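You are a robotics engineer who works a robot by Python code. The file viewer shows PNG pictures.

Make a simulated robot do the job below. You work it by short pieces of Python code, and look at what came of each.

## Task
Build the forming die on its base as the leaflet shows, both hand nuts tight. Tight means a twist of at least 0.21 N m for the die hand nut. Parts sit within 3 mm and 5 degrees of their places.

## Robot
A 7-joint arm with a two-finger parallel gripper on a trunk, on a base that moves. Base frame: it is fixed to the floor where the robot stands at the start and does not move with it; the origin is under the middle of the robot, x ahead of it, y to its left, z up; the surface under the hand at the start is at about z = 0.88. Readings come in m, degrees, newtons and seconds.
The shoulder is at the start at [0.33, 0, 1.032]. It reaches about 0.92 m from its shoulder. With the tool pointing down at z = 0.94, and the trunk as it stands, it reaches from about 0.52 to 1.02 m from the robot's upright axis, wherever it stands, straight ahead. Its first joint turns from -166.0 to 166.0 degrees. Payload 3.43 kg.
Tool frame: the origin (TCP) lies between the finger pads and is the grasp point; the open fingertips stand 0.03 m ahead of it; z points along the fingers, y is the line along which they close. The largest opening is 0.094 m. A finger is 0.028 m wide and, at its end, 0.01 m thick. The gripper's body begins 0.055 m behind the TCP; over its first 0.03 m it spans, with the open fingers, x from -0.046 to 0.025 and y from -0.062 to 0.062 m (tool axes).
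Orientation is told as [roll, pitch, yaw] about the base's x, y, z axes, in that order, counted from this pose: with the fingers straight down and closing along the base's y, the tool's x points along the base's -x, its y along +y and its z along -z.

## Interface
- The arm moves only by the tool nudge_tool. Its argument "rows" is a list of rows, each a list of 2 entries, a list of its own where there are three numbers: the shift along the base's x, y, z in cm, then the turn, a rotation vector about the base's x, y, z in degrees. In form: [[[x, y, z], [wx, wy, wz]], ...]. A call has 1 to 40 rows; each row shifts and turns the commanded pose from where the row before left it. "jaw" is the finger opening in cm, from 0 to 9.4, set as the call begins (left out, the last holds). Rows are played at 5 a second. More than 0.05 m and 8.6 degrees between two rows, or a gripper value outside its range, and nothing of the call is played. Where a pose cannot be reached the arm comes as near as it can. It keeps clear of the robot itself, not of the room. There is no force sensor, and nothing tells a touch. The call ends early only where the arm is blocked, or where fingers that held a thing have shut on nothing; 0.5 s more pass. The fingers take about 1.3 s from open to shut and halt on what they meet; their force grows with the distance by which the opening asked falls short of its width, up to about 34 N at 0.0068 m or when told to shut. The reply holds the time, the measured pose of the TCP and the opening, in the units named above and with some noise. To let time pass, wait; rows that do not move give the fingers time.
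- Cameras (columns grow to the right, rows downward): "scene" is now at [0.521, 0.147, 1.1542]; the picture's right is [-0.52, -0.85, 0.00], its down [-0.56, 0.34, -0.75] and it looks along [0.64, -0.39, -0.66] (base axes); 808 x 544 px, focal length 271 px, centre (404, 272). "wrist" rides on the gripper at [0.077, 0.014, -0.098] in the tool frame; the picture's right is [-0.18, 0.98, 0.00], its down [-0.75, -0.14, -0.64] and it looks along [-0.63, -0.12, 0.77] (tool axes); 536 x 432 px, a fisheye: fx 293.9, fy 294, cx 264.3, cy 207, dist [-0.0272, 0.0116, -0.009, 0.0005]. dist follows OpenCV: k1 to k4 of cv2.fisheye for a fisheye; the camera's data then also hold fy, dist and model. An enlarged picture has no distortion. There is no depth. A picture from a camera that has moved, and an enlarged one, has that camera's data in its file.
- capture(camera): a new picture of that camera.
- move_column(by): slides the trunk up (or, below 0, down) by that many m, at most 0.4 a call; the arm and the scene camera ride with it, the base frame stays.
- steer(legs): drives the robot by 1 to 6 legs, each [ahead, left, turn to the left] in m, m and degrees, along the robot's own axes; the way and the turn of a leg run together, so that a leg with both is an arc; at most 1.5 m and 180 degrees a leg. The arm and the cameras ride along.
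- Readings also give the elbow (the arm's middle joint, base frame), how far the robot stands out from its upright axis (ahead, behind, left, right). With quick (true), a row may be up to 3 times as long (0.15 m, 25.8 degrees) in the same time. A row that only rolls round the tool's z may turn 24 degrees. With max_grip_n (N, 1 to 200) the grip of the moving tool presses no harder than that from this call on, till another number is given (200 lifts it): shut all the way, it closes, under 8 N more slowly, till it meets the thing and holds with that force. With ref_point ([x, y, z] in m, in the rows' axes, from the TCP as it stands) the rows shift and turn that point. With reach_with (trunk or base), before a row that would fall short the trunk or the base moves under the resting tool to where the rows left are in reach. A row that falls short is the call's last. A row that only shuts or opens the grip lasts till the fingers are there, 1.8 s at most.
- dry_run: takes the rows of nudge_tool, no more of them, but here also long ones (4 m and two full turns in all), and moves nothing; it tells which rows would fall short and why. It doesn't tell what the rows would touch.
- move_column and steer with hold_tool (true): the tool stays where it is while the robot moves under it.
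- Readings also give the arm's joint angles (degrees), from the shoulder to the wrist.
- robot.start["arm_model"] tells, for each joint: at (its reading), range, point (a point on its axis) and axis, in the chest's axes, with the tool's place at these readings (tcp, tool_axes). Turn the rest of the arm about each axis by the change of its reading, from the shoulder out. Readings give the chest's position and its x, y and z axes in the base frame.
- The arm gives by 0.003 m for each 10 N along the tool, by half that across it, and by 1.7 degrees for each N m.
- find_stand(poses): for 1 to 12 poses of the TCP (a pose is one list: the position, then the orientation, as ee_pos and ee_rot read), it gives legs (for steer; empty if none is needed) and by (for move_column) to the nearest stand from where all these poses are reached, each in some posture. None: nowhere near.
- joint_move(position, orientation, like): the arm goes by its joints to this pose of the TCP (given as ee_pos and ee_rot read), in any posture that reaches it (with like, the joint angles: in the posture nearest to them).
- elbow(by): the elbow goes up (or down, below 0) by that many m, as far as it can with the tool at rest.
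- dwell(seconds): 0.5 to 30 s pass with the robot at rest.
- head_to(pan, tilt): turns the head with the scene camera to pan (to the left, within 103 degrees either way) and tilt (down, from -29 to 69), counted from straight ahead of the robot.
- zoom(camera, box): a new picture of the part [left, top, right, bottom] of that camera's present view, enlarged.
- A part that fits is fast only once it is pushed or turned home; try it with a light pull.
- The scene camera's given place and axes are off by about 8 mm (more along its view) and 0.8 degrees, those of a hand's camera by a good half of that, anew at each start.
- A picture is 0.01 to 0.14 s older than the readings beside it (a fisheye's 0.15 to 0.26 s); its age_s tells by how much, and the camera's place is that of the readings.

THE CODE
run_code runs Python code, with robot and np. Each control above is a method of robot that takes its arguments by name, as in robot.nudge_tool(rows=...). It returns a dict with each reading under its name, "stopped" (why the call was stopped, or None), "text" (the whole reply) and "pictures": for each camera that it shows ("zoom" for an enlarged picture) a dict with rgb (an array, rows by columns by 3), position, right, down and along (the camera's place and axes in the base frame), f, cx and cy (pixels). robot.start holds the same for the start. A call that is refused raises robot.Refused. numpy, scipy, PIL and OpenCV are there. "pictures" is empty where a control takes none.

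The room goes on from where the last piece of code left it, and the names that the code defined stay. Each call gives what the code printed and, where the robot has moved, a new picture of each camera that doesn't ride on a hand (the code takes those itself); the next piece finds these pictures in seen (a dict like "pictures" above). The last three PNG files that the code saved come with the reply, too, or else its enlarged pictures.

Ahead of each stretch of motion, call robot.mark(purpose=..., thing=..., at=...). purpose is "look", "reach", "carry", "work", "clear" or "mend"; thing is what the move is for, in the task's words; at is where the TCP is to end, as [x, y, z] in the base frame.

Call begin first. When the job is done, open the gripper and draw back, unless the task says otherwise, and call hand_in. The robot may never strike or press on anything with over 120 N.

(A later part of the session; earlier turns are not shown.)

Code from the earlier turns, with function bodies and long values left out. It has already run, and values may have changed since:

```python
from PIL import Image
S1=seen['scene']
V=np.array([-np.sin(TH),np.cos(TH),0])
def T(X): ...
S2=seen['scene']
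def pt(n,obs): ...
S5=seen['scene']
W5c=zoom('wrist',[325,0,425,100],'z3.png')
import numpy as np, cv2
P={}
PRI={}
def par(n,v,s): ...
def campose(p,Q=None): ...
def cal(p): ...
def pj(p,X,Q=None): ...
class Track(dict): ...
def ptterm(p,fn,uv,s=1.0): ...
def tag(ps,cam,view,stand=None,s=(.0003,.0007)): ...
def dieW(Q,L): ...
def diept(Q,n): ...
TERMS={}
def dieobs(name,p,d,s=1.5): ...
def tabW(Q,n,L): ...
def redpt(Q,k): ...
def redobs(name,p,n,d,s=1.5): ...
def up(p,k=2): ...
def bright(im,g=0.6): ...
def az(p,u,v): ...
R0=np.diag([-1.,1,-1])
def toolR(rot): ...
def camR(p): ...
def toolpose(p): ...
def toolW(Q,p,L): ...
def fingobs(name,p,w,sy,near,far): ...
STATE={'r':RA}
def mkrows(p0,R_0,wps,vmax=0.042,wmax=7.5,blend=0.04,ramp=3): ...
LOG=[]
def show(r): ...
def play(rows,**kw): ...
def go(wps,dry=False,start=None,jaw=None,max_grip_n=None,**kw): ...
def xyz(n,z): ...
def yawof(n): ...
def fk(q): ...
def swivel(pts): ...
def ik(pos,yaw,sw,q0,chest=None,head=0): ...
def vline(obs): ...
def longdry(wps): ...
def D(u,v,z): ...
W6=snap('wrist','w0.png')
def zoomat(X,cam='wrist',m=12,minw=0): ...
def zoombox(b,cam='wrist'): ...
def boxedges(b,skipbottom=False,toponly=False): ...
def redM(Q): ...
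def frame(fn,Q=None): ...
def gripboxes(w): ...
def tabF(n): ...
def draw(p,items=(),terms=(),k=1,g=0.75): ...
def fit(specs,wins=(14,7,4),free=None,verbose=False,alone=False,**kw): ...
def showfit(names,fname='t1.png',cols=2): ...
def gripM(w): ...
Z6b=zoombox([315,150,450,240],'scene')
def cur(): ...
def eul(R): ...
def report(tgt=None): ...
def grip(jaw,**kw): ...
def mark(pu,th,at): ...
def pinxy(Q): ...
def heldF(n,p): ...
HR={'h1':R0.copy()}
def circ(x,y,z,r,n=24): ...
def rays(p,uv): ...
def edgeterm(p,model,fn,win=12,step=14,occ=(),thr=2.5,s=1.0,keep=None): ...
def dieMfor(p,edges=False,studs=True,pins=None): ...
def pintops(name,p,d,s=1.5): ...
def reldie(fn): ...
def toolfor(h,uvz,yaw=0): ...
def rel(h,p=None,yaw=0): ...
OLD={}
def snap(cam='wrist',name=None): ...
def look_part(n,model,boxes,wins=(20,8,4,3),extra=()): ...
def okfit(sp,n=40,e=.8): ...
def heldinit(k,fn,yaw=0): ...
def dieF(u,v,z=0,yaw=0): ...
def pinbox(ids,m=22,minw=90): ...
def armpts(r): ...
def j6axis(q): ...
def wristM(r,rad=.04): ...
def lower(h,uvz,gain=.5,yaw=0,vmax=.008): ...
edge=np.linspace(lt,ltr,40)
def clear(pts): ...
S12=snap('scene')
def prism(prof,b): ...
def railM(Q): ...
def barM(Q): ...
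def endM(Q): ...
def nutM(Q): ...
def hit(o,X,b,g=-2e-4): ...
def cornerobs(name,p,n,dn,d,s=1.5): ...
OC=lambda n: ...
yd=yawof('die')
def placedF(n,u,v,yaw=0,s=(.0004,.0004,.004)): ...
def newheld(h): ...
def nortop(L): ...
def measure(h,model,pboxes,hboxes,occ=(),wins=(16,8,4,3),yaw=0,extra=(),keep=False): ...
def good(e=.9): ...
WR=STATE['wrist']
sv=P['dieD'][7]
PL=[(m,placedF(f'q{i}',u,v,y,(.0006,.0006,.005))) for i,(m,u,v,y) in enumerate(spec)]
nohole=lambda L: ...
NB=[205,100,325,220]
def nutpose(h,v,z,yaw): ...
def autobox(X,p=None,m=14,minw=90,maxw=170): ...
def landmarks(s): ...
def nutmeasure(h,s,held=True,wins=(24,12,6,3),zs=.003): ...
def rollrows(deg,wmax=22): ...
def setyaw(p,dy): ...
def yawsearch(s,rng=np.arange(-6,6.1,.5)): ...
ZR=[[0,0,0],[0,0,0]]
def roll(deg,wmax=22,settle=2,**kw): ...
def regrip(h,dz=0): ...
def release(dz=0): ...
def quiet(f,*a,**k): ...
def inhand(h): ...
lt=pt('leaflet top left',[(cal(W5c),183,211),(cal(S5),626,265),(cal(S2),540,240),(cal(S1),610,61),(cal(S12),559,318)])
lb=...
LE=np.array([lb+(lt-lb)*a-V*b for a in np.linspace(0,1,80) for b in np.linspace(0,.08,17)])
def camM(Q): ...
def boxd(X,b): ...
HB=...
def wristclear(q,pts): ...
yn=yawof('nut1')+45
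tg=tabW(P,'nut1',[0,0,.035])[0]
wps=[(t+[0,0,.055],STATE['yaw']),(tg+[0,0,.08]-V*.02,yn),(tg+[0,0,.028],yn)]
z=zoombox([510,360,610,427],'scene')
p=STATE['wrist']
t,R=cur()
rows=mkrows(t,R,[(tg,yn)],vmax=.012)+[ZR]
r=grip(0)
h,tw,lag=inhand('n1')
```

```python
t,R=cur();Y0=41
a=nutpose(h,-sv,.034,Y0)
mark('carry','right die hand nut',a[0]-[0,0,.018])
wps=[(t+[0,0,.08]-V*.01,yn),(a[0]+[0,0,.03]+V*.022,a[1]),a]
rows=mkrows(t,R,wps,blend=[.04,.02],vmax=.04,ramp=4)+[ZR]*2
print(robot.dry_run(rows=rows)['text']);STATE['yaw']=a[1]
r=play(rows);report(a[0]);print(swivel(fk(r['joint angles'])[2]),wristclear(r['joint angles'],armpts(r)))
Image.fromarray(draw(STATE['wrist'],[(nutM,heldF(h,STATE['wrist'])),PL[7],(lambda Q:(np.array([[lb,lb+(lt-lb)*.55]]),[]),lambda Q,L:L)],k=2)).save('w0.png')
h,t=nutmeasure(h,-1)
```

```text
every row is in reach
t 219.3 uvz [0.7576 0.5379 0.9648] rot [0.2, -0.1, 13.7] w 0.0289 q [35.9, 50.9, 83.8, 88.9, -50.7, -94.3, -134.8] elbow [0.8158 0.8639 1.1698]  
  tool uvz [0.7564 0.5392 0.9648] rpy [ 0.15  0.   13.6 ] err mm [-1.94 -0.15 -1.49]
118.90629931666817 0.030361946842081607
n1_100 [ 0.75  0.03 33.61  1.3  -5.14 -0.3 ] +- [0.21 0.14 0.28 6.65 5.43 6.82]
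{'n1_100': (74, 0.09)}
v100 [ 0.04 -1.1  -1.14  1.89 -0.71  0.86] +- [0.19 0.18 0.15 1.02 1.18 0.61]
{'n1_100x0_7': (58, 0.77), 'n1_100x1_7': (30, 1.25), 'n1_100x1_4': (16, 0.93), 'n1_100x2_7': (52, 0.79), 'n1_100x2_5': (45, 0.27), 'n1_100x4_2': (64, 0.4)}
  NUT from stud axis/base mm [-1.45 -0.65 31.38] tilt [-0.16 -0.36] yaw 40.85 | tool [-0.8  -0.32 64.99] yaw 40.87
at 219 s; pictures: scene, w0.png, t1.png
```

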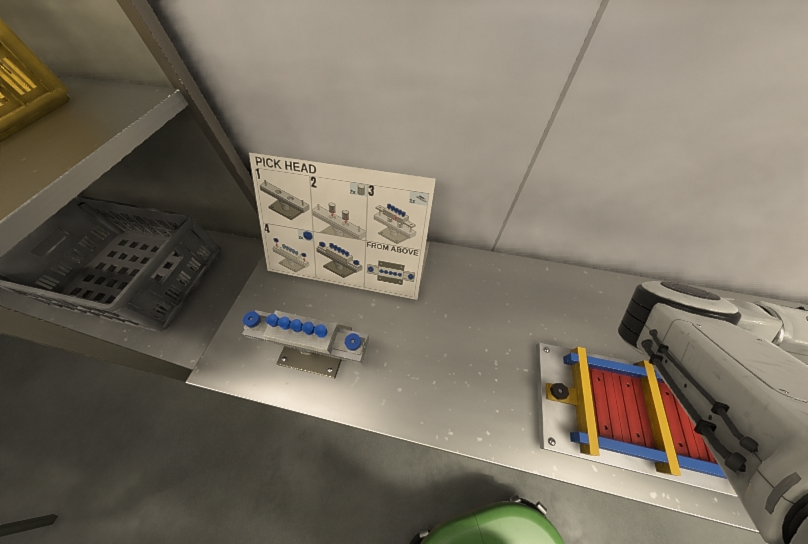

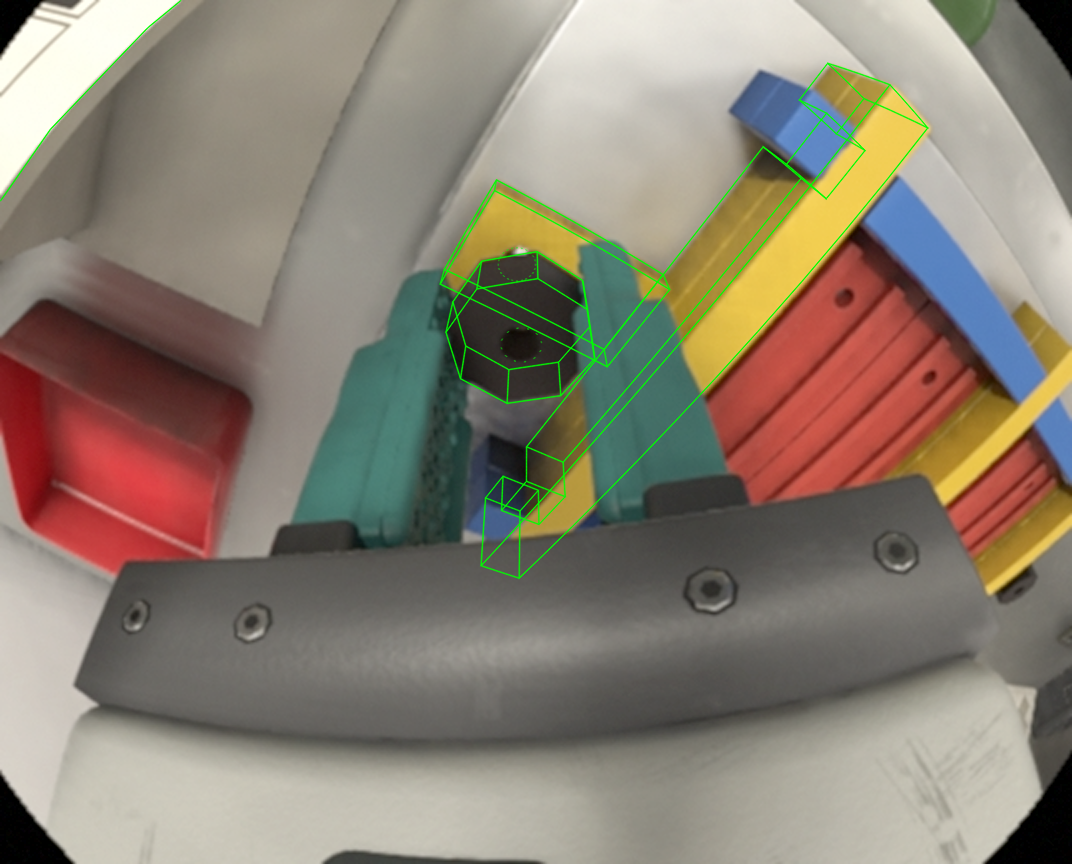

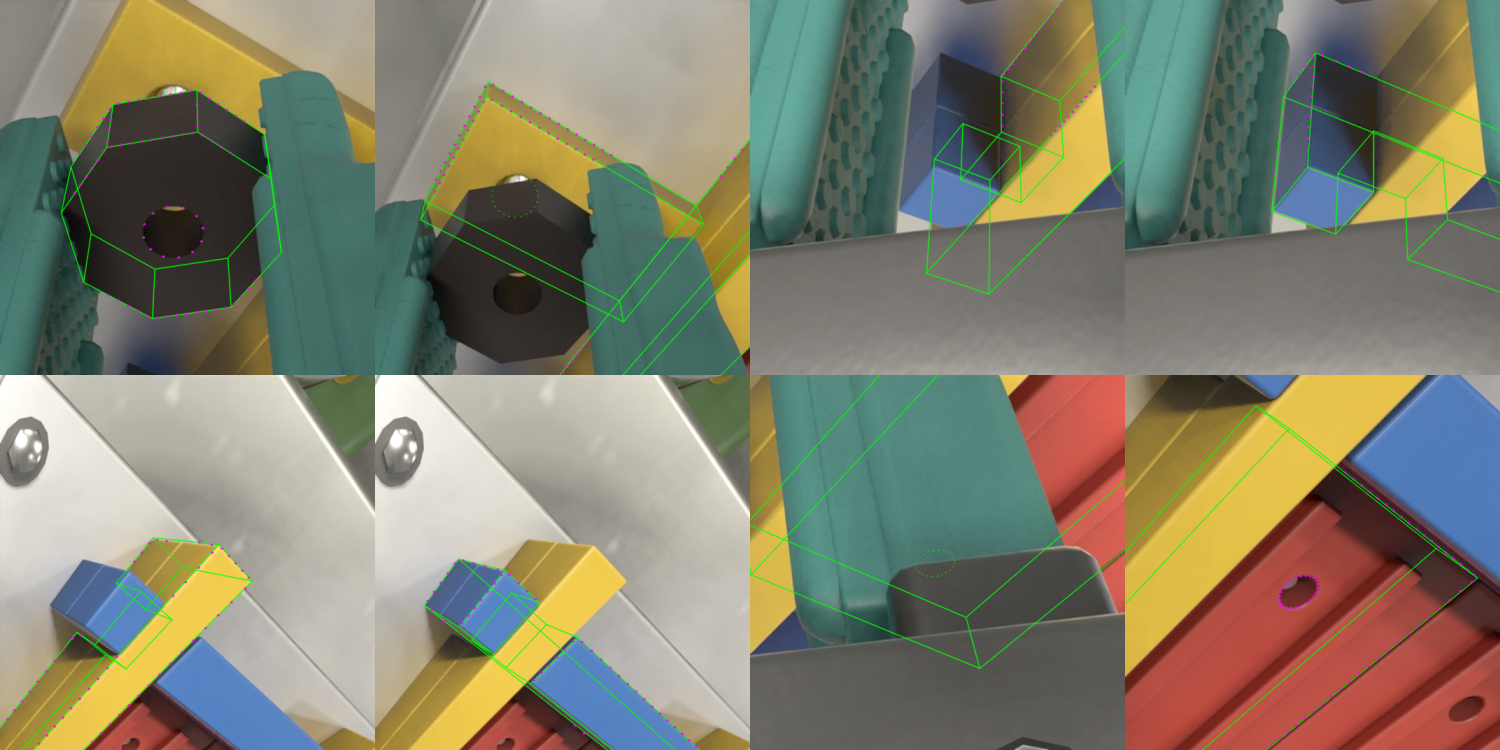

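```python
import inspect
a1=nutpose(h,-sv,.029,Y0); a2=nutpose(h,-sv,.0215,Y0)
mark('carry','right die hand nut',nutpose(h,-sv,.0154,Y0)[0])
t0,R0=cur();print(t0,a1,a2)
rows=mkrows(t0,R0,[a1,a2],vmax=.005,blend=.001);print(np.round(np.array(rows).reshape(-1,6),3))
r=play(rows+[ZR]);STATE['yaw']=a2[1]
h,t=quiet(nutmeasure,h,-1)
```

```text
[0.9196 0.1314 0.9637] (array([0.9212, 0.1315, 0.9613]), np.float64(13.779058615396938)) (array([0.9212, 0.1315, 0.9538]), np.float64(13.779058615396938))
[[ 0.023  0.001 -0.035  0.     0.     2.033]
 [ 0.047  0.002 -0.07   0.     0.     4.066]
 [ 0.07   0.003 -0.105  0.     0.     6.099]
 [ 0.018  0.001 -0.371  0.     0.     1.582]
 [ 0.     0.    -0.271  0.     0.     0.   ]
 [ 0.     0.    -0.136  0.     0.     0.   ]]
t 220.8 uvz [0.7586 0.5392 0.9574] rot [0.0, -0.4, 27.5] w 0.0289 q [35.7, 47.8, 81.5, 88.5, -47.2, -95.6, -146.1] elbow [0.7985 0.8682 1.1603]  
n1_101 [ 0.76  0.02 33.59  1.26 -5.01 -0.26] +- [0.21 0.14 0.28 6.53 5.4  7.36]
  NUT from stud axis/base mm [ 0.07  0.31 22.74] tilt [-0.38 -0.53] yaw 54.57 | tool [ 0.44  0.71 56.33] yaw 40.95
at 221 s; pictures: scene, t1.png
```

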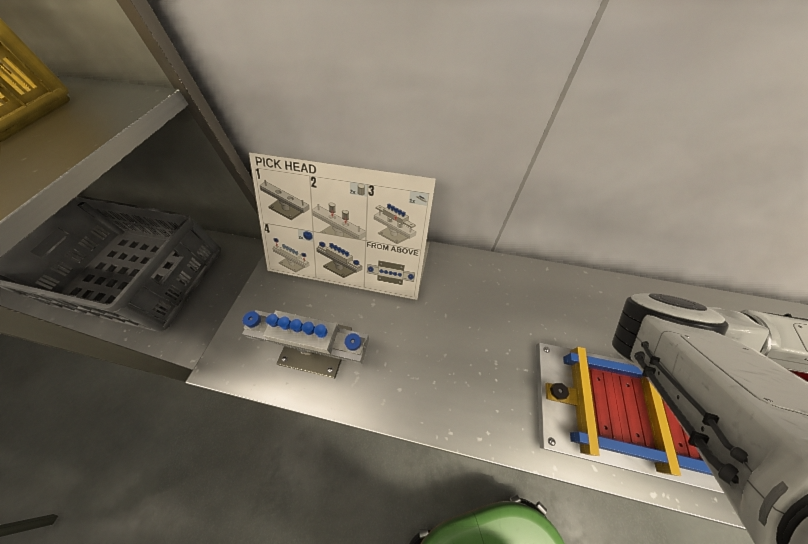

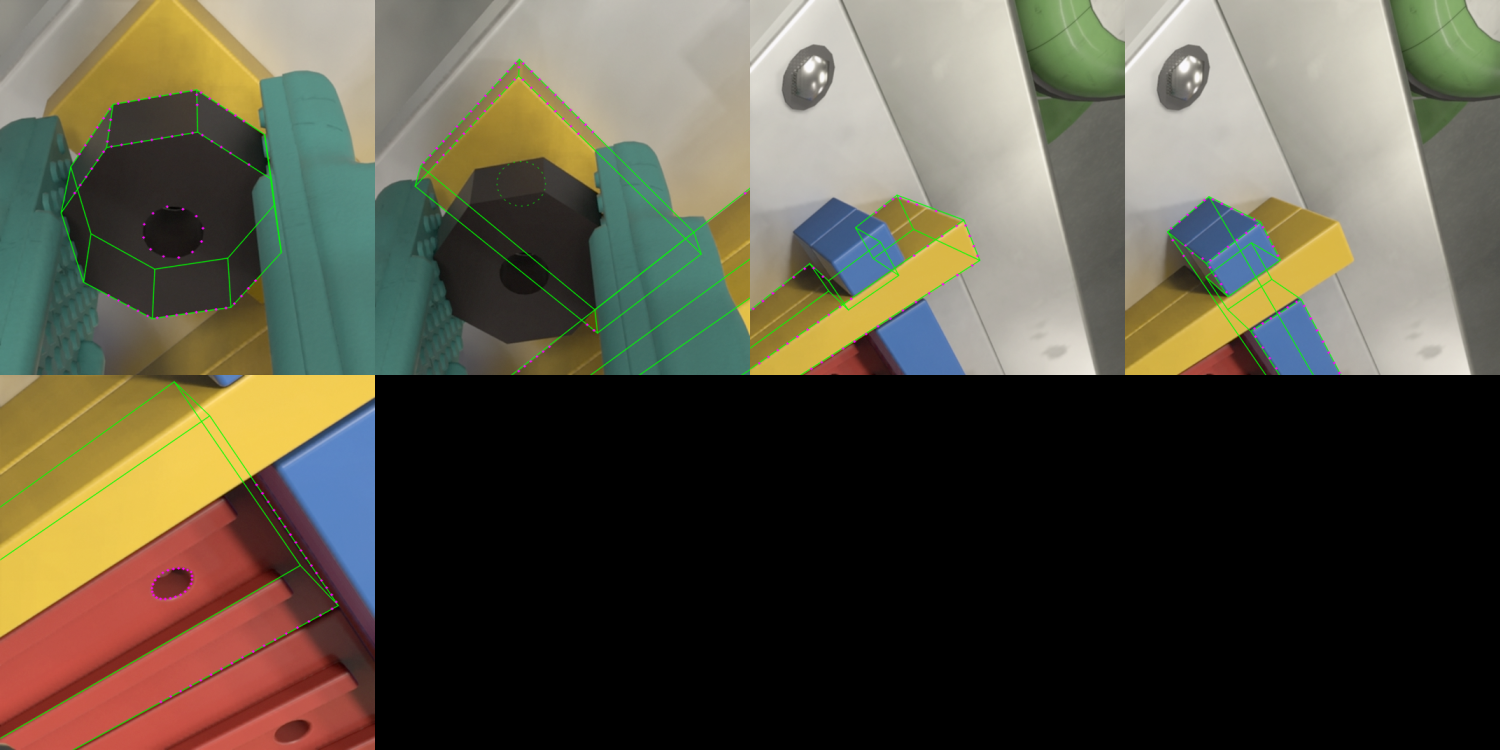

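```python
R0=np.diag([-1.,1.,-1.])
print(eul(cur()[1]), STATE['r']['ee_rot'])
STATE['yaw']=yd+41+13.78
print(LE.shape, T(LE[0]),T(LE[-1]), T(LE).min(0) if T(LE).ndim>1 else '')
pw=snap('wrist','w.png'); ps=snap('scene')
zs_=zoombox([600,230,808,544],'scene'); Image.fromarray(zs_['rgb']).save('s.png')
```

```text
[ 0.0719 -0.3689 27.3736] [0.0, -0.4, 27.5]
(1360, 3) [0.6442 0.4704 0.8834] [0.7946 0.3926 1.144 ] [0.6442 0.3904 0.8834]
at 221 s; pictures: w.png, s.png
```

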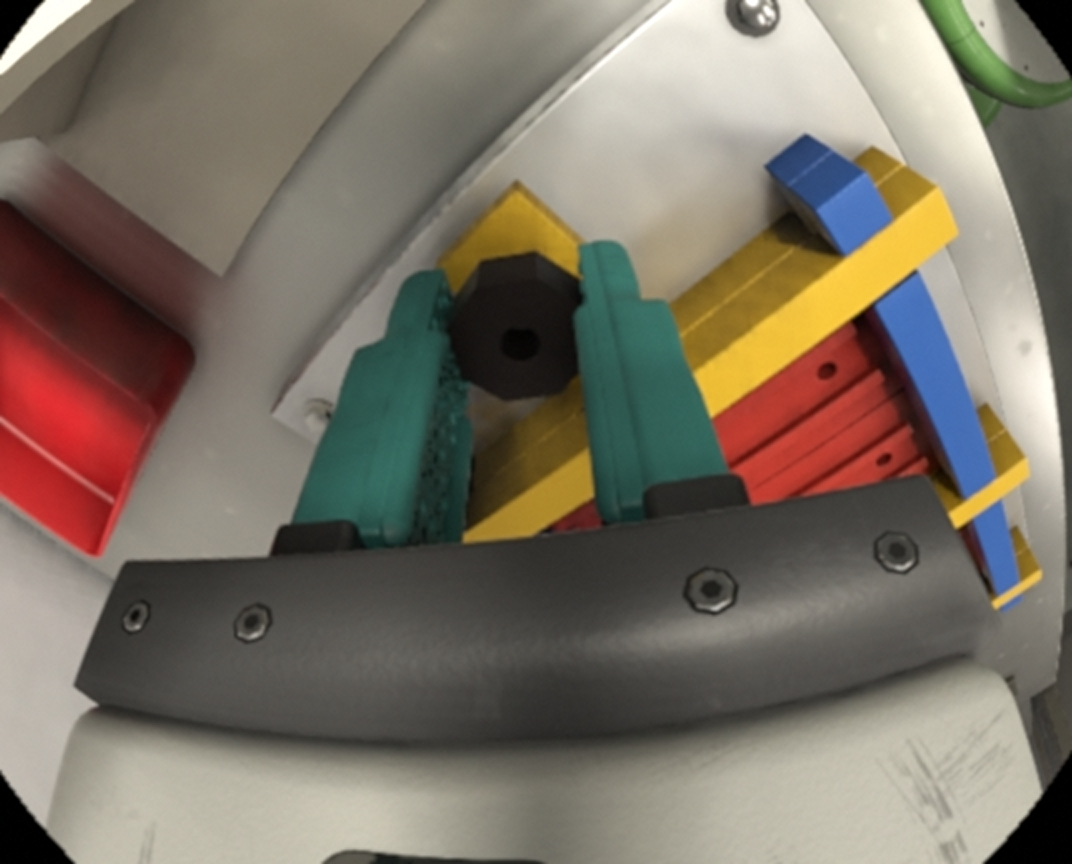

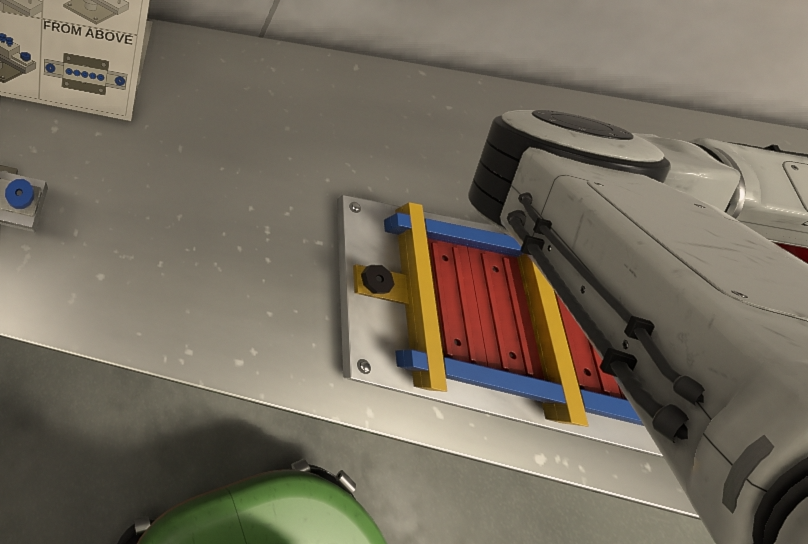

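```python
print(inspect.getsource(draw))
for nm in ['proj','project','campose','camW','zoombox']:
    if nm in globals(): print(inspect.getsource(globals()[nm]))
print(T(edge[0]),T(edge[-1]),edge.shape)
```

```text
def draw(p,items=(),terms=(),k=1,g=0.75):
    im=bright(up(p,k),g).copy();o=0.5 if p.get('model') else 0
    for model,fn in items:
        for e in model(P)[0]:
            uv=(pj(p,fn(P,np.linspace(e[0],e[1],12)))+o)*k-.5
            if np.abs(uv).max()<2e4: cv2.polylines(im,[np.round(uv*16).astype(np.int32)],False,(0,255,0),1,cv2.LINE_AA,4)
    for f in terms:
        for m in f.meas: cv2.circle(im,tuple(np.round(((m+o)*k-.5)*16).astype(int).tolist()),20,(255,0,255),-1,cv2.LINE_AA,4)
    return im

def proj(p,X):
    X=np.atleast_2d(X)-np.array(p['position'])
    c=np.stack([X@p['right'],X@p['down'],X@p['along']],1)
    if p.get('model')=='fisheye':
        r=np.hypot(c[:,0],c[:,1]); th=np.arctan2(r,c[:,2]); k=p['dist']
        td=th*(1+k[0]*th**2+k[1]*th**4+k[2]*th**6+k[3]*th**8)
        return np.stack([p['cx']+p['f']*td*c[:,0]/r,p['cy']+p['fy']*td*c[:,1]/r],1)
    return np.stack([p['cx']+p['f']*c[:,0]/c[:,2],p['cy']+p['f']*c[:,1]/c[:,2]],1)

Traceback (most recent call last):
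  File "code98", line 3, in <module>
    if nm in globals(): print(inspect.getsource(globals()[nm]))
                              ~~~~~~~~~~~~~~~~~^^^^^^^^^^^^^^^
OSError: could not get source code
at 221 s; pictures: none, as the robot has not moved
```

```python
TL=T(LE);print(np.unique(TL[:,1].round(2)))
pw=snap('wrist')
im_=bright(up(pw,3),.8).copy()
sel=TL[:,1]>.468
uv_=(pj(pw,LE[sel])+.5)*3-.5
for m_ in uv_:
    if np.abs(m_).max()<5000: cv2.circle(im_,tuple(np.round(m_).astype(int).tolist()),2,(255,0,255),-1)
Image.fromarray(im_[:700,:900]).save('w.png')
zz=zoombox([0,0,120,97]);im2_=zz['rgb'].copy()
for m_ in pj(zz,LE[sel]):
    if np.abs(m_).max()<5000: cv2.circle(im2_,tuple(np.round(m_).astype(int).tolist()),2,(255,0,255),-1)
Image.fromarray(im2_).save('z.png')
print(T(np.array(pw['position'])))
```

```text
[0.39 0.4  0.41 0.42 0.43 0.44 0.45 0.46 0.47]
[0.702  0.4846 1.0535]
at 221 s; pictures: w.png, z.png
```

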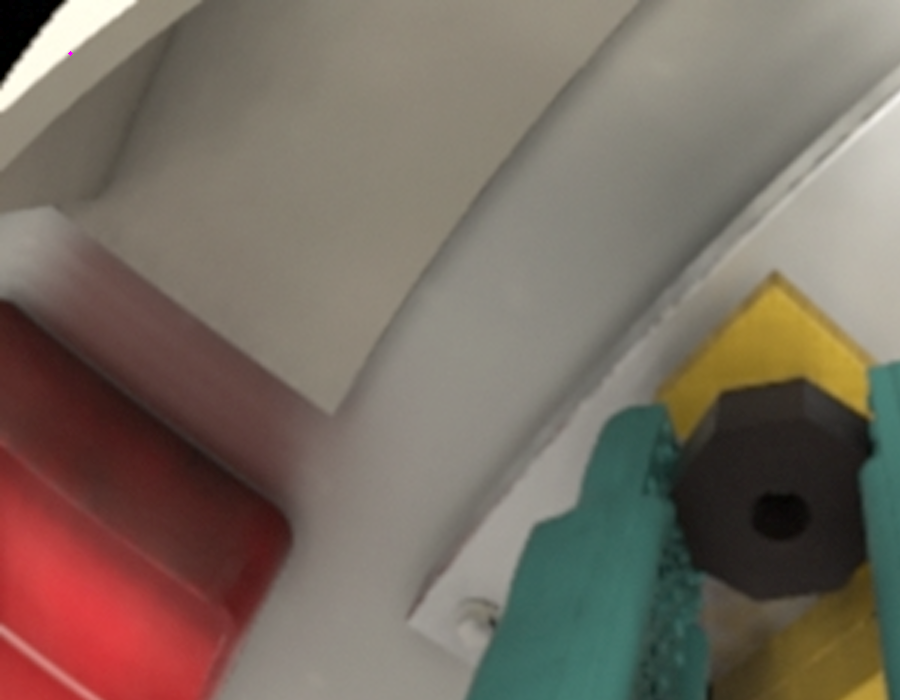

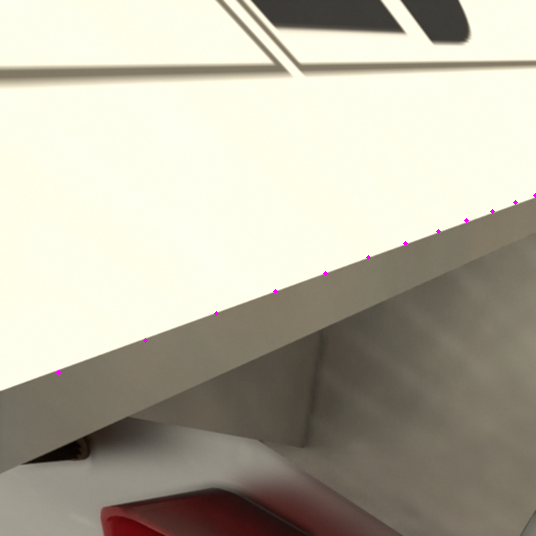

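```python
mark('work','right die hand nut',D(0,-sv,.0435))
dxy_=(D(-.00044,-.00071,0)-D(0,0,0))*100
dzs_=[0,-.12,-.25,-.25,-.22,-.18,-.13];dws_=[-4.3]+[-8.5]*6;fx_=[0,0,0,0,.3,.35,.35]
rows=[[[float(dxy_[0]*c_),float(dxy_[1]*c_),z_],[0,0,w_]] for z_,w_,c_ in zip(dzs_,dws_,fx_)]
rest_=(yd-229)-STATE['yaw']-sum(dws_)
rows+=rollrows(rest_,23.5)+[ZR]*2
print(rest_,len(rows));print(robot.dry_run(rows=rows)['text'])
r=play(rows);STATE['yaw']=yd-229
P[h][2]-=.0003
h,t=quiet(nutmeasure,h,-1)
```

```text
-228.47999999999996 20
every row is in reach
t 224.9 uvz [0.7573 0.5401 0.9494] rot [-0.1, -0.5, 103.9] w 0.0289 q [43.2, 76.3, 114.2, 84.5, -77.7, -65.5, 122.8] elbow [0.8652 0.8156 1.297 ]  
n1_105 [ 0.93  0.01 33.68  1.02  2.74  1.1 ] +- [0.21 0.13 0.28 6.61 5.62 6.51]
  NUT from stud axis/base mm [-0.62  0.1  14.27] tilt [ 0.05 -0.25] yaw 131.16 | tool [-1.11  0.62 47.96] yaw 131.26
at 225 s; pictures: scene, t1.png
```

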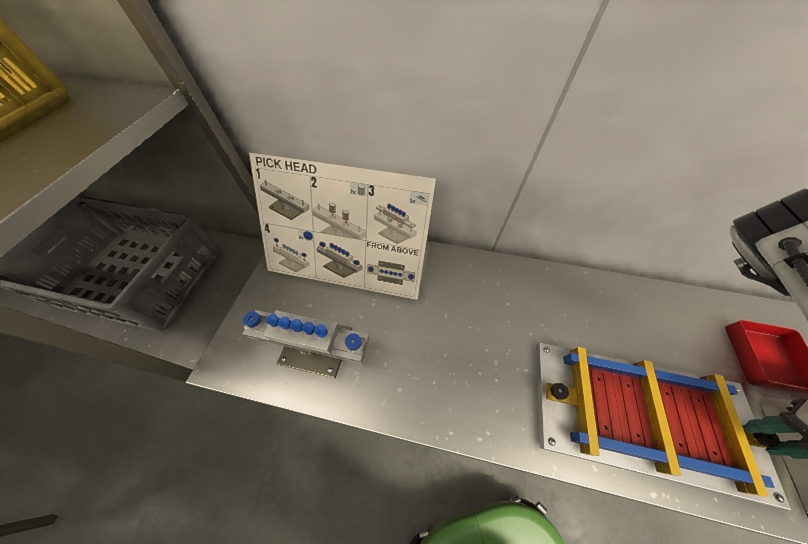

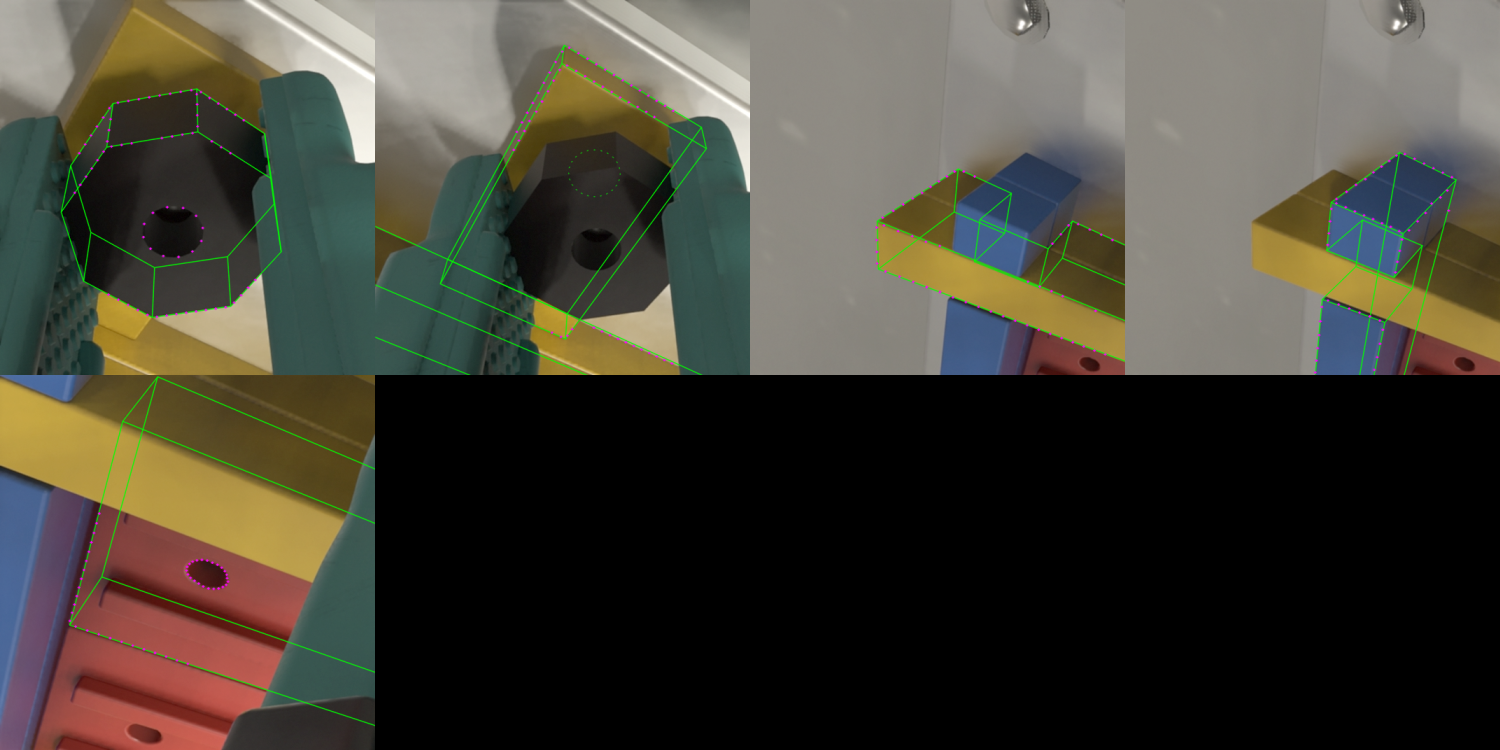

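```python
print(STATE['r'].keys())
def wc():
    r_=STATE['r'];return round(float(wristclear(r_['joint angles'] if 'joint angles' in r_ else r_['joint_angles'],armpts(r_))),4), clear(armpts(r_))
print(wc())
assert wc()[0]>.005
release(.001)
roll(270,23.5)
print(wc())
P[h][2]-=.002
h,t=quiet(nutmeasure,h,-1,held=False)
```

```text
dict_keys(['stopped', 'text', 't', 'ee_pos', 'ee_rot', 'grip_width', 'joint angles', 'elbow', "joints allow a turn about the tool's z of", 'trunk travel left (down, up)', 'robot x, y, heading', 'stands out', 'chest position', 'chest axes', 'head pan, tilt', 'pictures'])
(0.0164, [np.float64(0.381), np.float64(0.075)])
t 226.0 uvz [0.7585 0.5379 0.9455] rot [-0.1, -0.5, 103.9] w 0.0396 q [43.3, 76.0, 114.2, 84.0, -77.6, -65.4, 123.2] elbow [0.8659 0.8109 1.2953]  
t 229.1 uvz [0.7578 0.538  0.944 ] rot [0.0, -0.2, 14.3] w 0.0396 q [35.7, 49.9, 85.0, 86.9, -49.6, -91.9, -134.2] elbow [0.8093 0.8649 1.1659]  
(0.0269, [np.float64(0.393), np.float64(0.075)])
n1_106 [ 0.86  0.76 31.01  1.48 -0.    3.2 ] +- [0.2  0.13 0.24 6.36 6.32 6.48]
  NUT from stud axis/base mm [-0.51  0.11 14.24] tilt [-0.1  -0.03] yaw 40.89 | tool [ 0.61  0.05 45.25] yaw 41.1
at 229 s; pictures: scene, t1.png
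```

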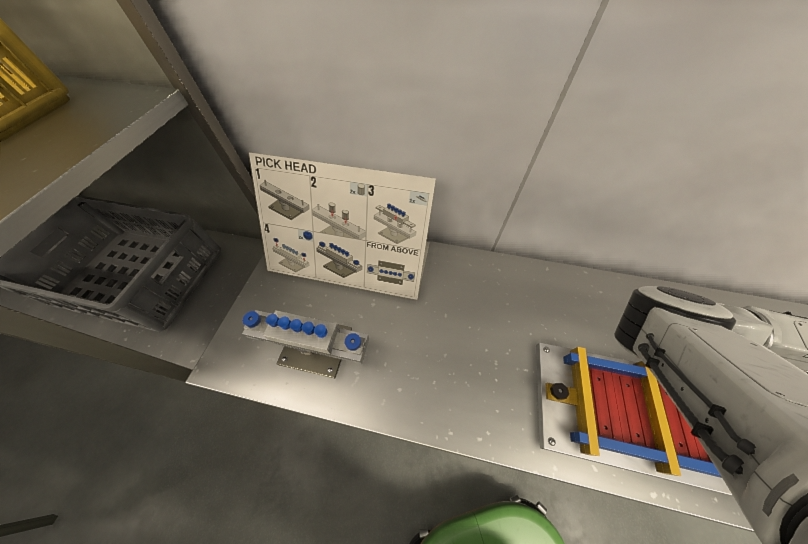

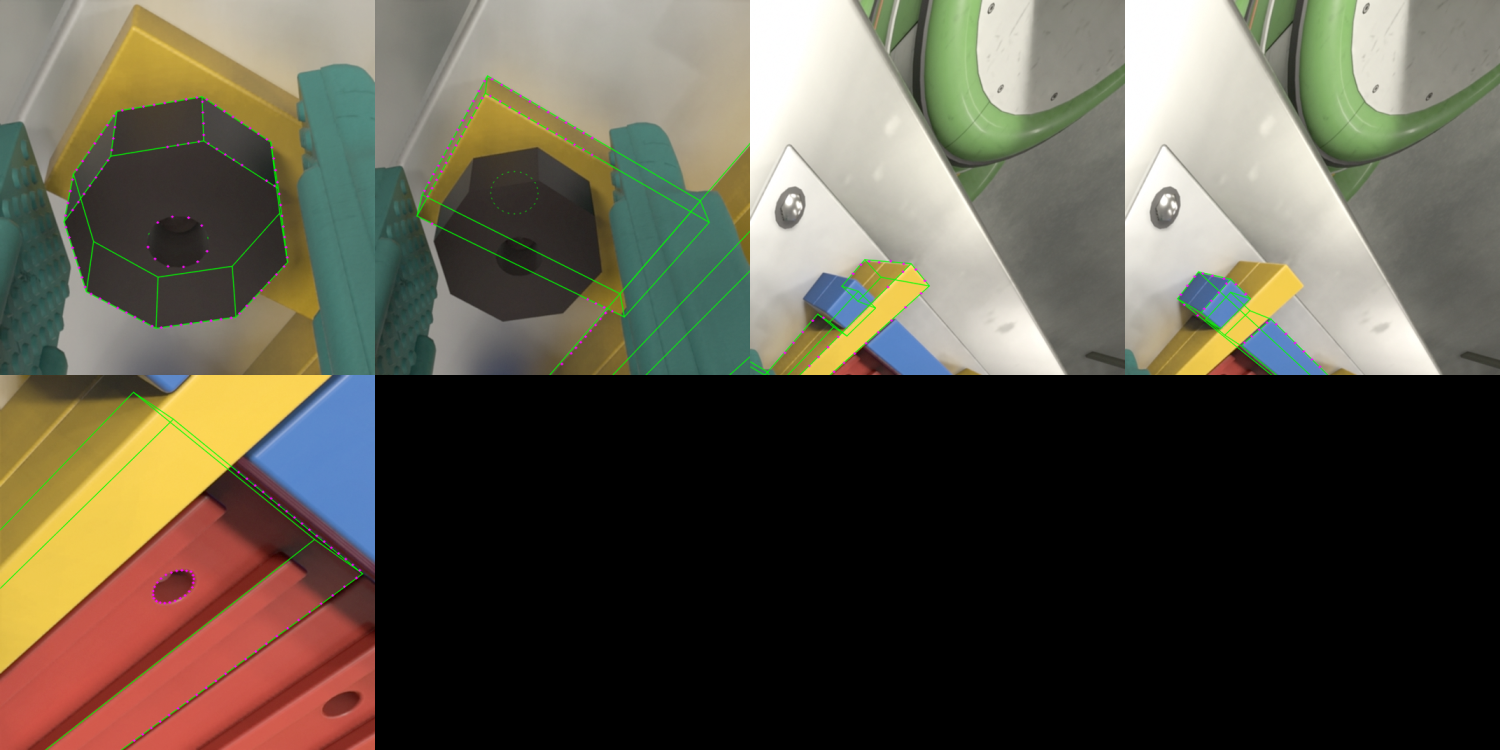

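```python
hist_=[t[2]]
for i_ in range(3):
    regrip(h)
    assert STATE['yaw']-yd-270>-231
    r=roll(-270,23.5)
    assert r['stopped'] is None and r['grip_width']<.0295
    print(wc())
    h,tw,lag=inhand(h)
    assert abs(tw)<3 and abs(lag)<1.0
    release()
    r=roll(yd+41-STATE['yaw'],23.5);assert r['stopped'] is None
    P[h][2]+=.001
    h,t=quiet(nutmeasure,h,-1,held=False);hist_.append(t[2])
    assert hist_[-2]-hist_[-1]>.0004
print(np.round(np.array(hist_)*1000,2))
```

```text
t 230.5 uvz [0.757  0.5385 0.9469] rot [0.0, -0.2, 14.2] w 0.0287 q [35.8, 49.9, 85.0, 87.1, -49.6, -92.0, -134.3] elbow [0.8096 0.8687 1.1644]  
t 233.6 uvz [0.7582 0.5385 0.9459] rot [-0.2, 0.0, 103.8] w 0.0287 q [43.4, 76.2, 114.6, 84.3, -77.4, -64.9, 122.8] elbow [0.8647 0.8136 1.2982]  
(0.0154, [np.float64(0.38), np.float64(0.075)])
   nut in hand [-0.15  0.03 31.29] twist 0.39 deg, fit 66, hand lag 0.02, w 0.0287
t 234.6 uvz [0.7574 0.5386 0.9452] rot [-0.2, 0.0, 103.7] w 0.0396 q [43.4, 76.2, 114.5, 84.4, -77.4, -65.0, 122.8] elbow [0.8647 0.8126 1.2999]  
t 237.6 uvz [0.7561 0.5397 0.9463] rot [0.0, 0.1, 14.0] w 0.0396 q [35.7, 50.9, 86.2, 87.0, -50.8, -91.0, -134.9] elbow [0.8136 0.8687 1.1676]  
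n1_108 [-0.11 -0.03 32.38  1.34 -2.67 11.48] +- [0.2  0.13 0.24 6.5  6.43 6.56]
  NUT from stud axis/base mm [-0.5   0.13 13.2 ] tilt [ 0.05 -0.05] yaw 40.32 | tool [-0.48  0.07 45.58] yaw 41.02
t 239.0 uvz [0.7563 0.5398 0.9458] rot [0.0, 0.0, 14.0] w 0.0287 q [35.6, 50.9, 86.3, 86.9, -50.8, -91.0, -134.8] elbow [0.8136 0.8687 1.1676]  
t 242.6 uvz [0.7576 0.5388 0.945 ] rot [0.0, 0.0, 104.1] w 0.0287 q [43.4, 76.5, 115.0, 84.4, -77.8, -64.4, 122.4] elbow [0.8675 0.8148 1.2981]  
(0.0163, [np.float64(0.38), np.float64(0.075)])
   nut in hand [ 0.26  0.02 31.76] twist 0.70 deg, fit 67, hand lag 0.32, w 0.0287
t 244.3 uvz [0.7579 0.539  0.9445] rot [0.0, -0.1, 104.1] w 0.0396 q [43.4, 76.5, 114.9, 84.4, -77.8, -64.5, 122.5] elbow [0.8673 0.8132 1.2995]  
t 247.4 uvz [0.7582 0.5386 0.9442] rot [0.2, 0.0, 13.9] w 0.0396 q [35.7, 50.9, 86.2, 86.5, -50.9, -90.9, -134.5] elbow [0.8108 0.8637 1.1689]  
n1_110 [ 0.8   0.47 32.24  4.02 -3.48  3.11] +- [0.2  0.13 0.24 6.37 7.3  6.43]
  NUT from stud axis/base mm [-0.45  0.14 12.27] tilt [-0.1  -0.16] yaw 40.58 | tool [ 0.58  0.19 44.51] yaw 40.8
t 248.8 uvz [0.7575 0.5391 0.9447] rot [0.2, 0.0, 13.9] w 0.0285 q [35.8, 50.9, 86.2, 86.6, -50.8, -90.9, -134.6] elbow [0.8108 0.8637 1.1689]  
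t 251.9 uvz [0.7574 0.5389 0.944 ] rot [0.3, 0.1, 103.7] w 0.0285 q [43.3, 76.3, 114.9, 84.2, -77.7, -64.3, 123.0] elbow [0.8645 0.8115 1.3006]  
(0.0169, [np.float64(0.381), np.float64(0.075)])
   nut in hand [ 0.07 -0.01 32.11] twist 0.41 deg, fit 67, hand lag -0.08, w 0.0285
t 252.8 uvz [0.756  0.5388 0.9454] rot [0.2, 0.0, 104.1] w 0.0398 q [43.3, 76.3, 114.8, 84.4, -77.7, -64.5, 122.6] elbow [0.8645 0.8115 1.3006]  
t 255.9 uvz [0.7572 0.539  0.9461] rot [0.1, 0.0, 14.0] w 0.0398 q [35.8, 51.5, 87.0, 86.7, -51.4, -90.4, -135.3] elbow [0.8155 0.8631 1.1719]  
n1_112 [-0.49 -0.05 33.22  2.98 -1.92 15.46] +- [0.2  0.13 0.25 6.56 6.51 6.66]
  NUT from stud axis/base mm [-0.64  0.1  11.5 ] tilt [-0.13 -0.06] yaw 40.4 | tool [-1.01 -0.25 44.72] yaw 41.32
[14.24 13.2  12.27 11.5 ]
at 256 s; pictures: scene, t1.png
```

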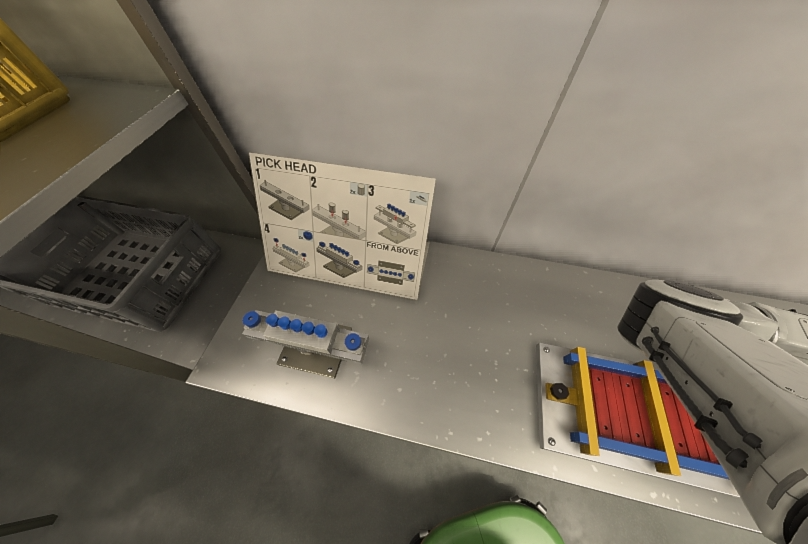

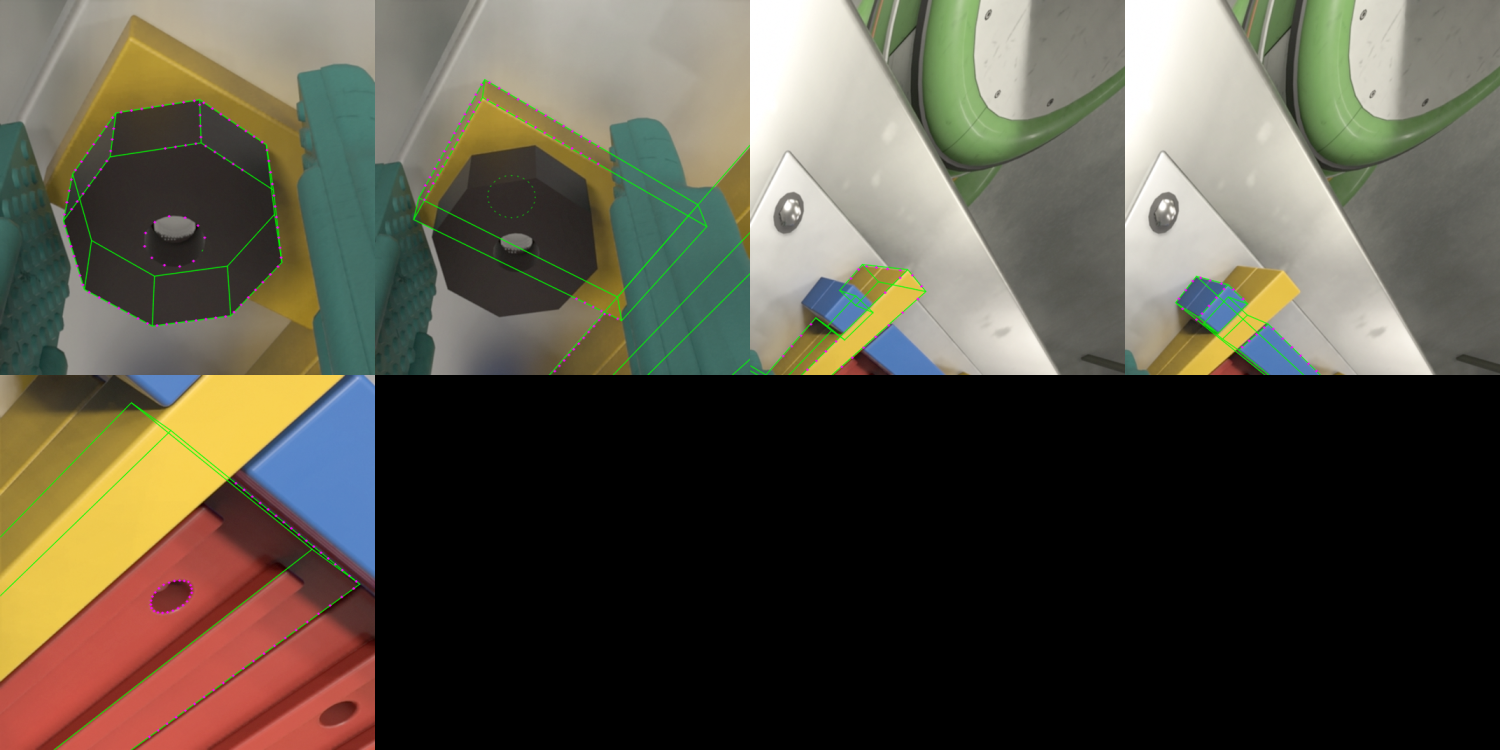

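```python
regrip(h,dz=-.001)
r=roll(-270,23.5)
print(wc())
h,tw,lag=inhand(h)
if r['stopped'] is None and r['grip_width']<.0295 and abs(tw)<2:
    release()
    r=roll(yd+41-STATE['yaw'],23.5)
    P[h][2]+=.001
    h,t=quiet(nutmeasure,h,-1,held=False);hist_.append(t[2])
print(np.round(np.array(hist_)*1000,2))
# how the left nut's last stroke went
for rows_,kw_,r_ in LOG:
    if 185<r_['t']<212: print(r_['t'],round(sum(x[1][2] for x in rows_),1),round(sum(x[0][2] for x in rows_),2),kw_,r_['ee_rot'],r_['grip_width'],r_['ee_pos'][2])
```

```text
t 256.8 uvz [0.7585 0.5395 0.9437] rot [0.1, 0.0, 14.0] w 0.0287 q [35.8, 51.4, 87.0, 86.5, -51.4, -90.3, -135.1] elbow [0.8123 0.866  1.1674]  
t 260.4 uvz [0.7575 0.5405 0.9432] rot [0.3, -0.1, 103.9] w 0.0287 q [43.6, 76.7, 115.5, 84.2, -78.2, -63.8, 122.5] elbow [0.8634 0.8137 1.2982]  
(0.0163, [np.float64(0.379), np.float64(0.075)])
   nut in hand [ 0.49  0.01 32.13] twist 0.53 deg, fit 61, hand lag 0.12, w 0.0287
t 261.8 uvz [0.7577 0.5391 0.944 ] rot [0.3, -0.2, 103.9] w 0.0396 q [43.5, 76.8, 115.4, 84.3, -78.2, -63.9, 122.6] elbow [0.8667 0.81   1.3004]  
t 265.1 uvz [0.7575 0.5391 0.9444] rot [0.0, -0.4, 14.0] w 0.0396 q [36.0, 52.5, 88.1, 86.6, -52.1, -89.8, -136.0] elbow [0.8199 0.8631 1.1788]  
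n1_114 [ 0.51 -0.16 33.2   1.92  4.73 11.01] +- [0.2  0.13 0.24 6.42 7.41 6.51]
  NUT from stud axis/base mm [-0.57  0.13 10.54] tilt [-0.15 -0.03] yaw 40.57 | tool [-0.46  0.41 43.74] yaw 41.24
[14.24 13.2  12.27 11.5  10.54]
187.6 -360.0 0 {} [-0.1, -0.1, 72.8] 0.0286 0.9433
188.6 0 0 {'jaw': 4.0} [-0.1, -0.1, 72.8] 0.0396 0.9451
192.5 360.0 0 {} [-0.2, 0.0, 72.9] 0.0396 0.945
193.4 0.0 0 {'jaw': 0} [-0.1, 0.0, 72.8] 0.0289 0.9458
197.3 -360.0 0 {} [-0.2, 0.0, 72.8] 0.0289 0.9442
198.2 0 0 {'jaw': 4.0} [-0.2, 0.0, 72.8] 0.0397 0.9437
202.0 360.0 0 {} [-0.1, -0.2, 72.9] 0.0397 0.9437
202.9 0.0 -0.15 {'jaw': 0} [-0.1, -0.3, 72.8] 0.0287 0.9436
205.4 -200.0 0 {} [-0.3, -0.1, -126.4] 0.0308 0.9428
206.2 0 0 {'jaw': 4.2} [-0.3, 0.0, -127.0] 0.0417 0.9431
211.8 128.6 0.11 {} [0.0, 0.0, 1.4] 0.0417 0.9445
at 265 s; pictures: scene, t1.png
```

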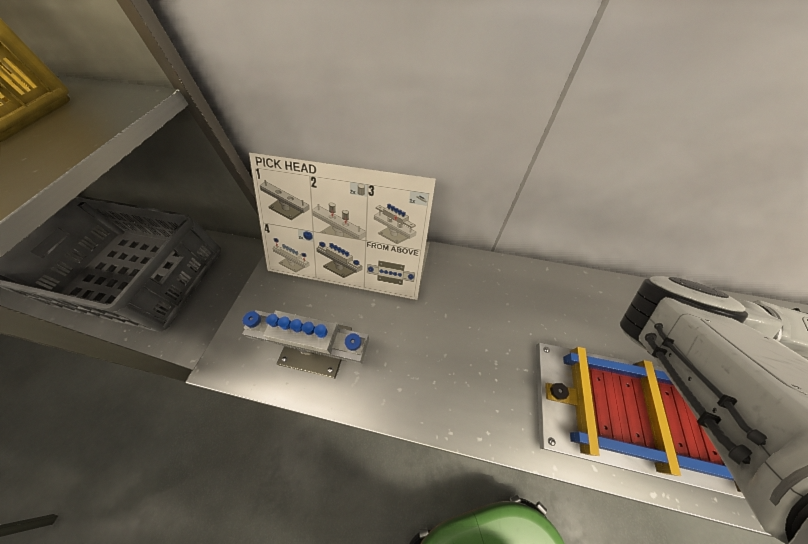

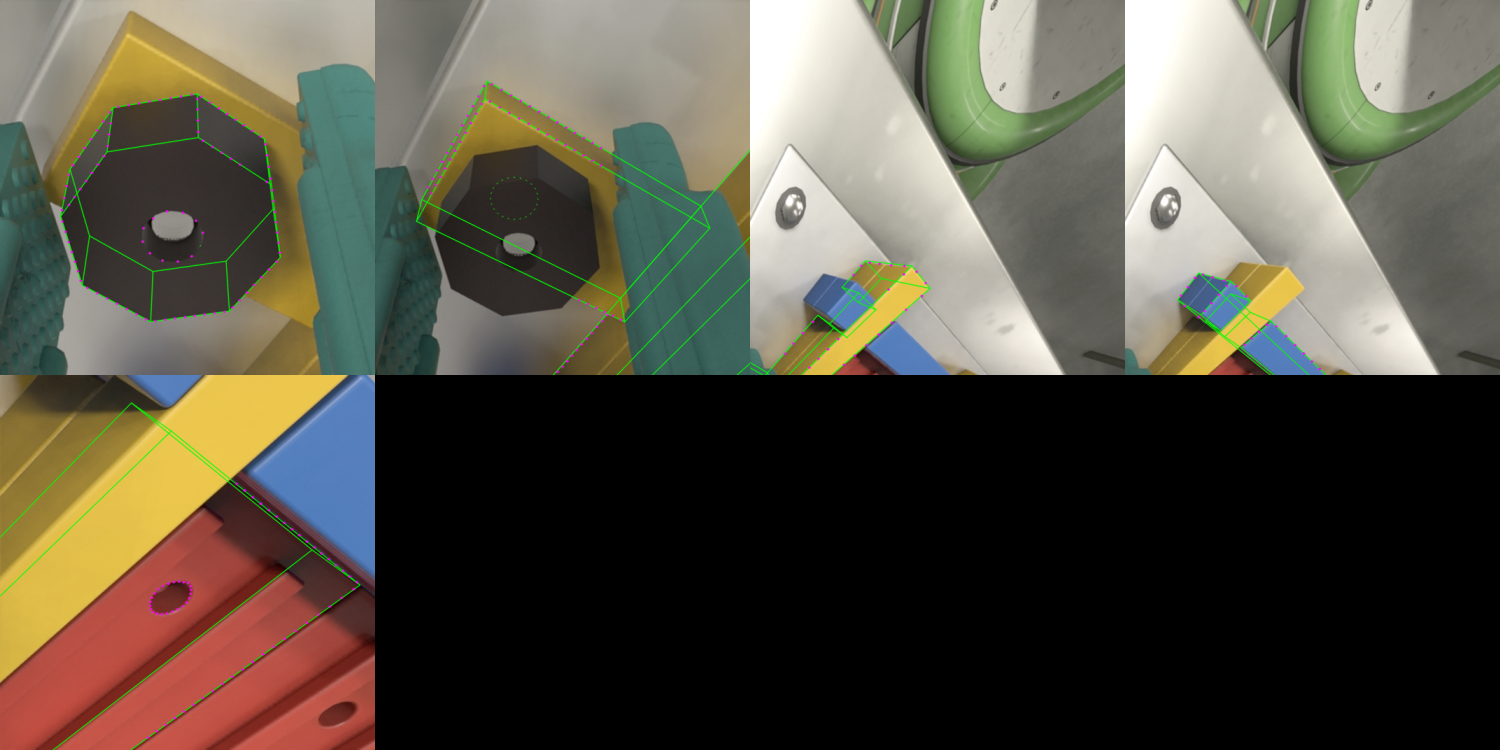

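```python
regrip(h,dz=-.001)
r=roll(-120,20)
h,tw,lag=inhand(h)
while r['stopped'] is None and r['grip_width']<.0291 and abs(tw)<1.6 and STATE['yaw']-yd-25>=-229.5:
    r=roll(-25,12.5)
    h,tw,lag=inhand(h)
print(STATE['yaw']-yd,wc())
Image.fromarray(draw(OLD[h].p,[(OLD[h].model,OLD[h].fn)],[OLD[h]])).save('t1.png')
```

```text
t 266.1 uvz [0.7577 0.539  0.9442] rot [0.0, -0.5, 14.0] w 0.0285 q [36.0, 52.4, 88.1, 86.5, -52.1, -89.7, -136.0] elbow [0.8199 0.8631 1.1788]  
t 268.0 uvz [0.7576 0.5388 0.9438] rot [-0.1, -0.4, -105.9] w 0.0285 q [38.8, 66.2, 103.3, 85.2, -66.5, -75.5, -23.8] elbow [0.8558 0.8453 1.2454]  
   nut in hand [ 0.72  0.05 33.55] twist 0.51 deg, fit 64, hand lag 0.32, w 0.0285
t 269.1 uvz [0.7573 0.5378 0.944 ] rot [-0.2, -0.2, -129.9] w 0.029 q [39.9, 69.0, 106.3, 84.7, -69.8, -72.6, -0.7] elbow [0.858  0.8365 1.2585]  
   nut in hand [ 1.15  0.03 33.52] twist -2.28 deg, fit 71, hand lag 1.32, w 0.029
-104.0 (0.0196, [np.float64(0.385), np.float64(0.075)])
at 269 s; pictures: scene, t1.png
```

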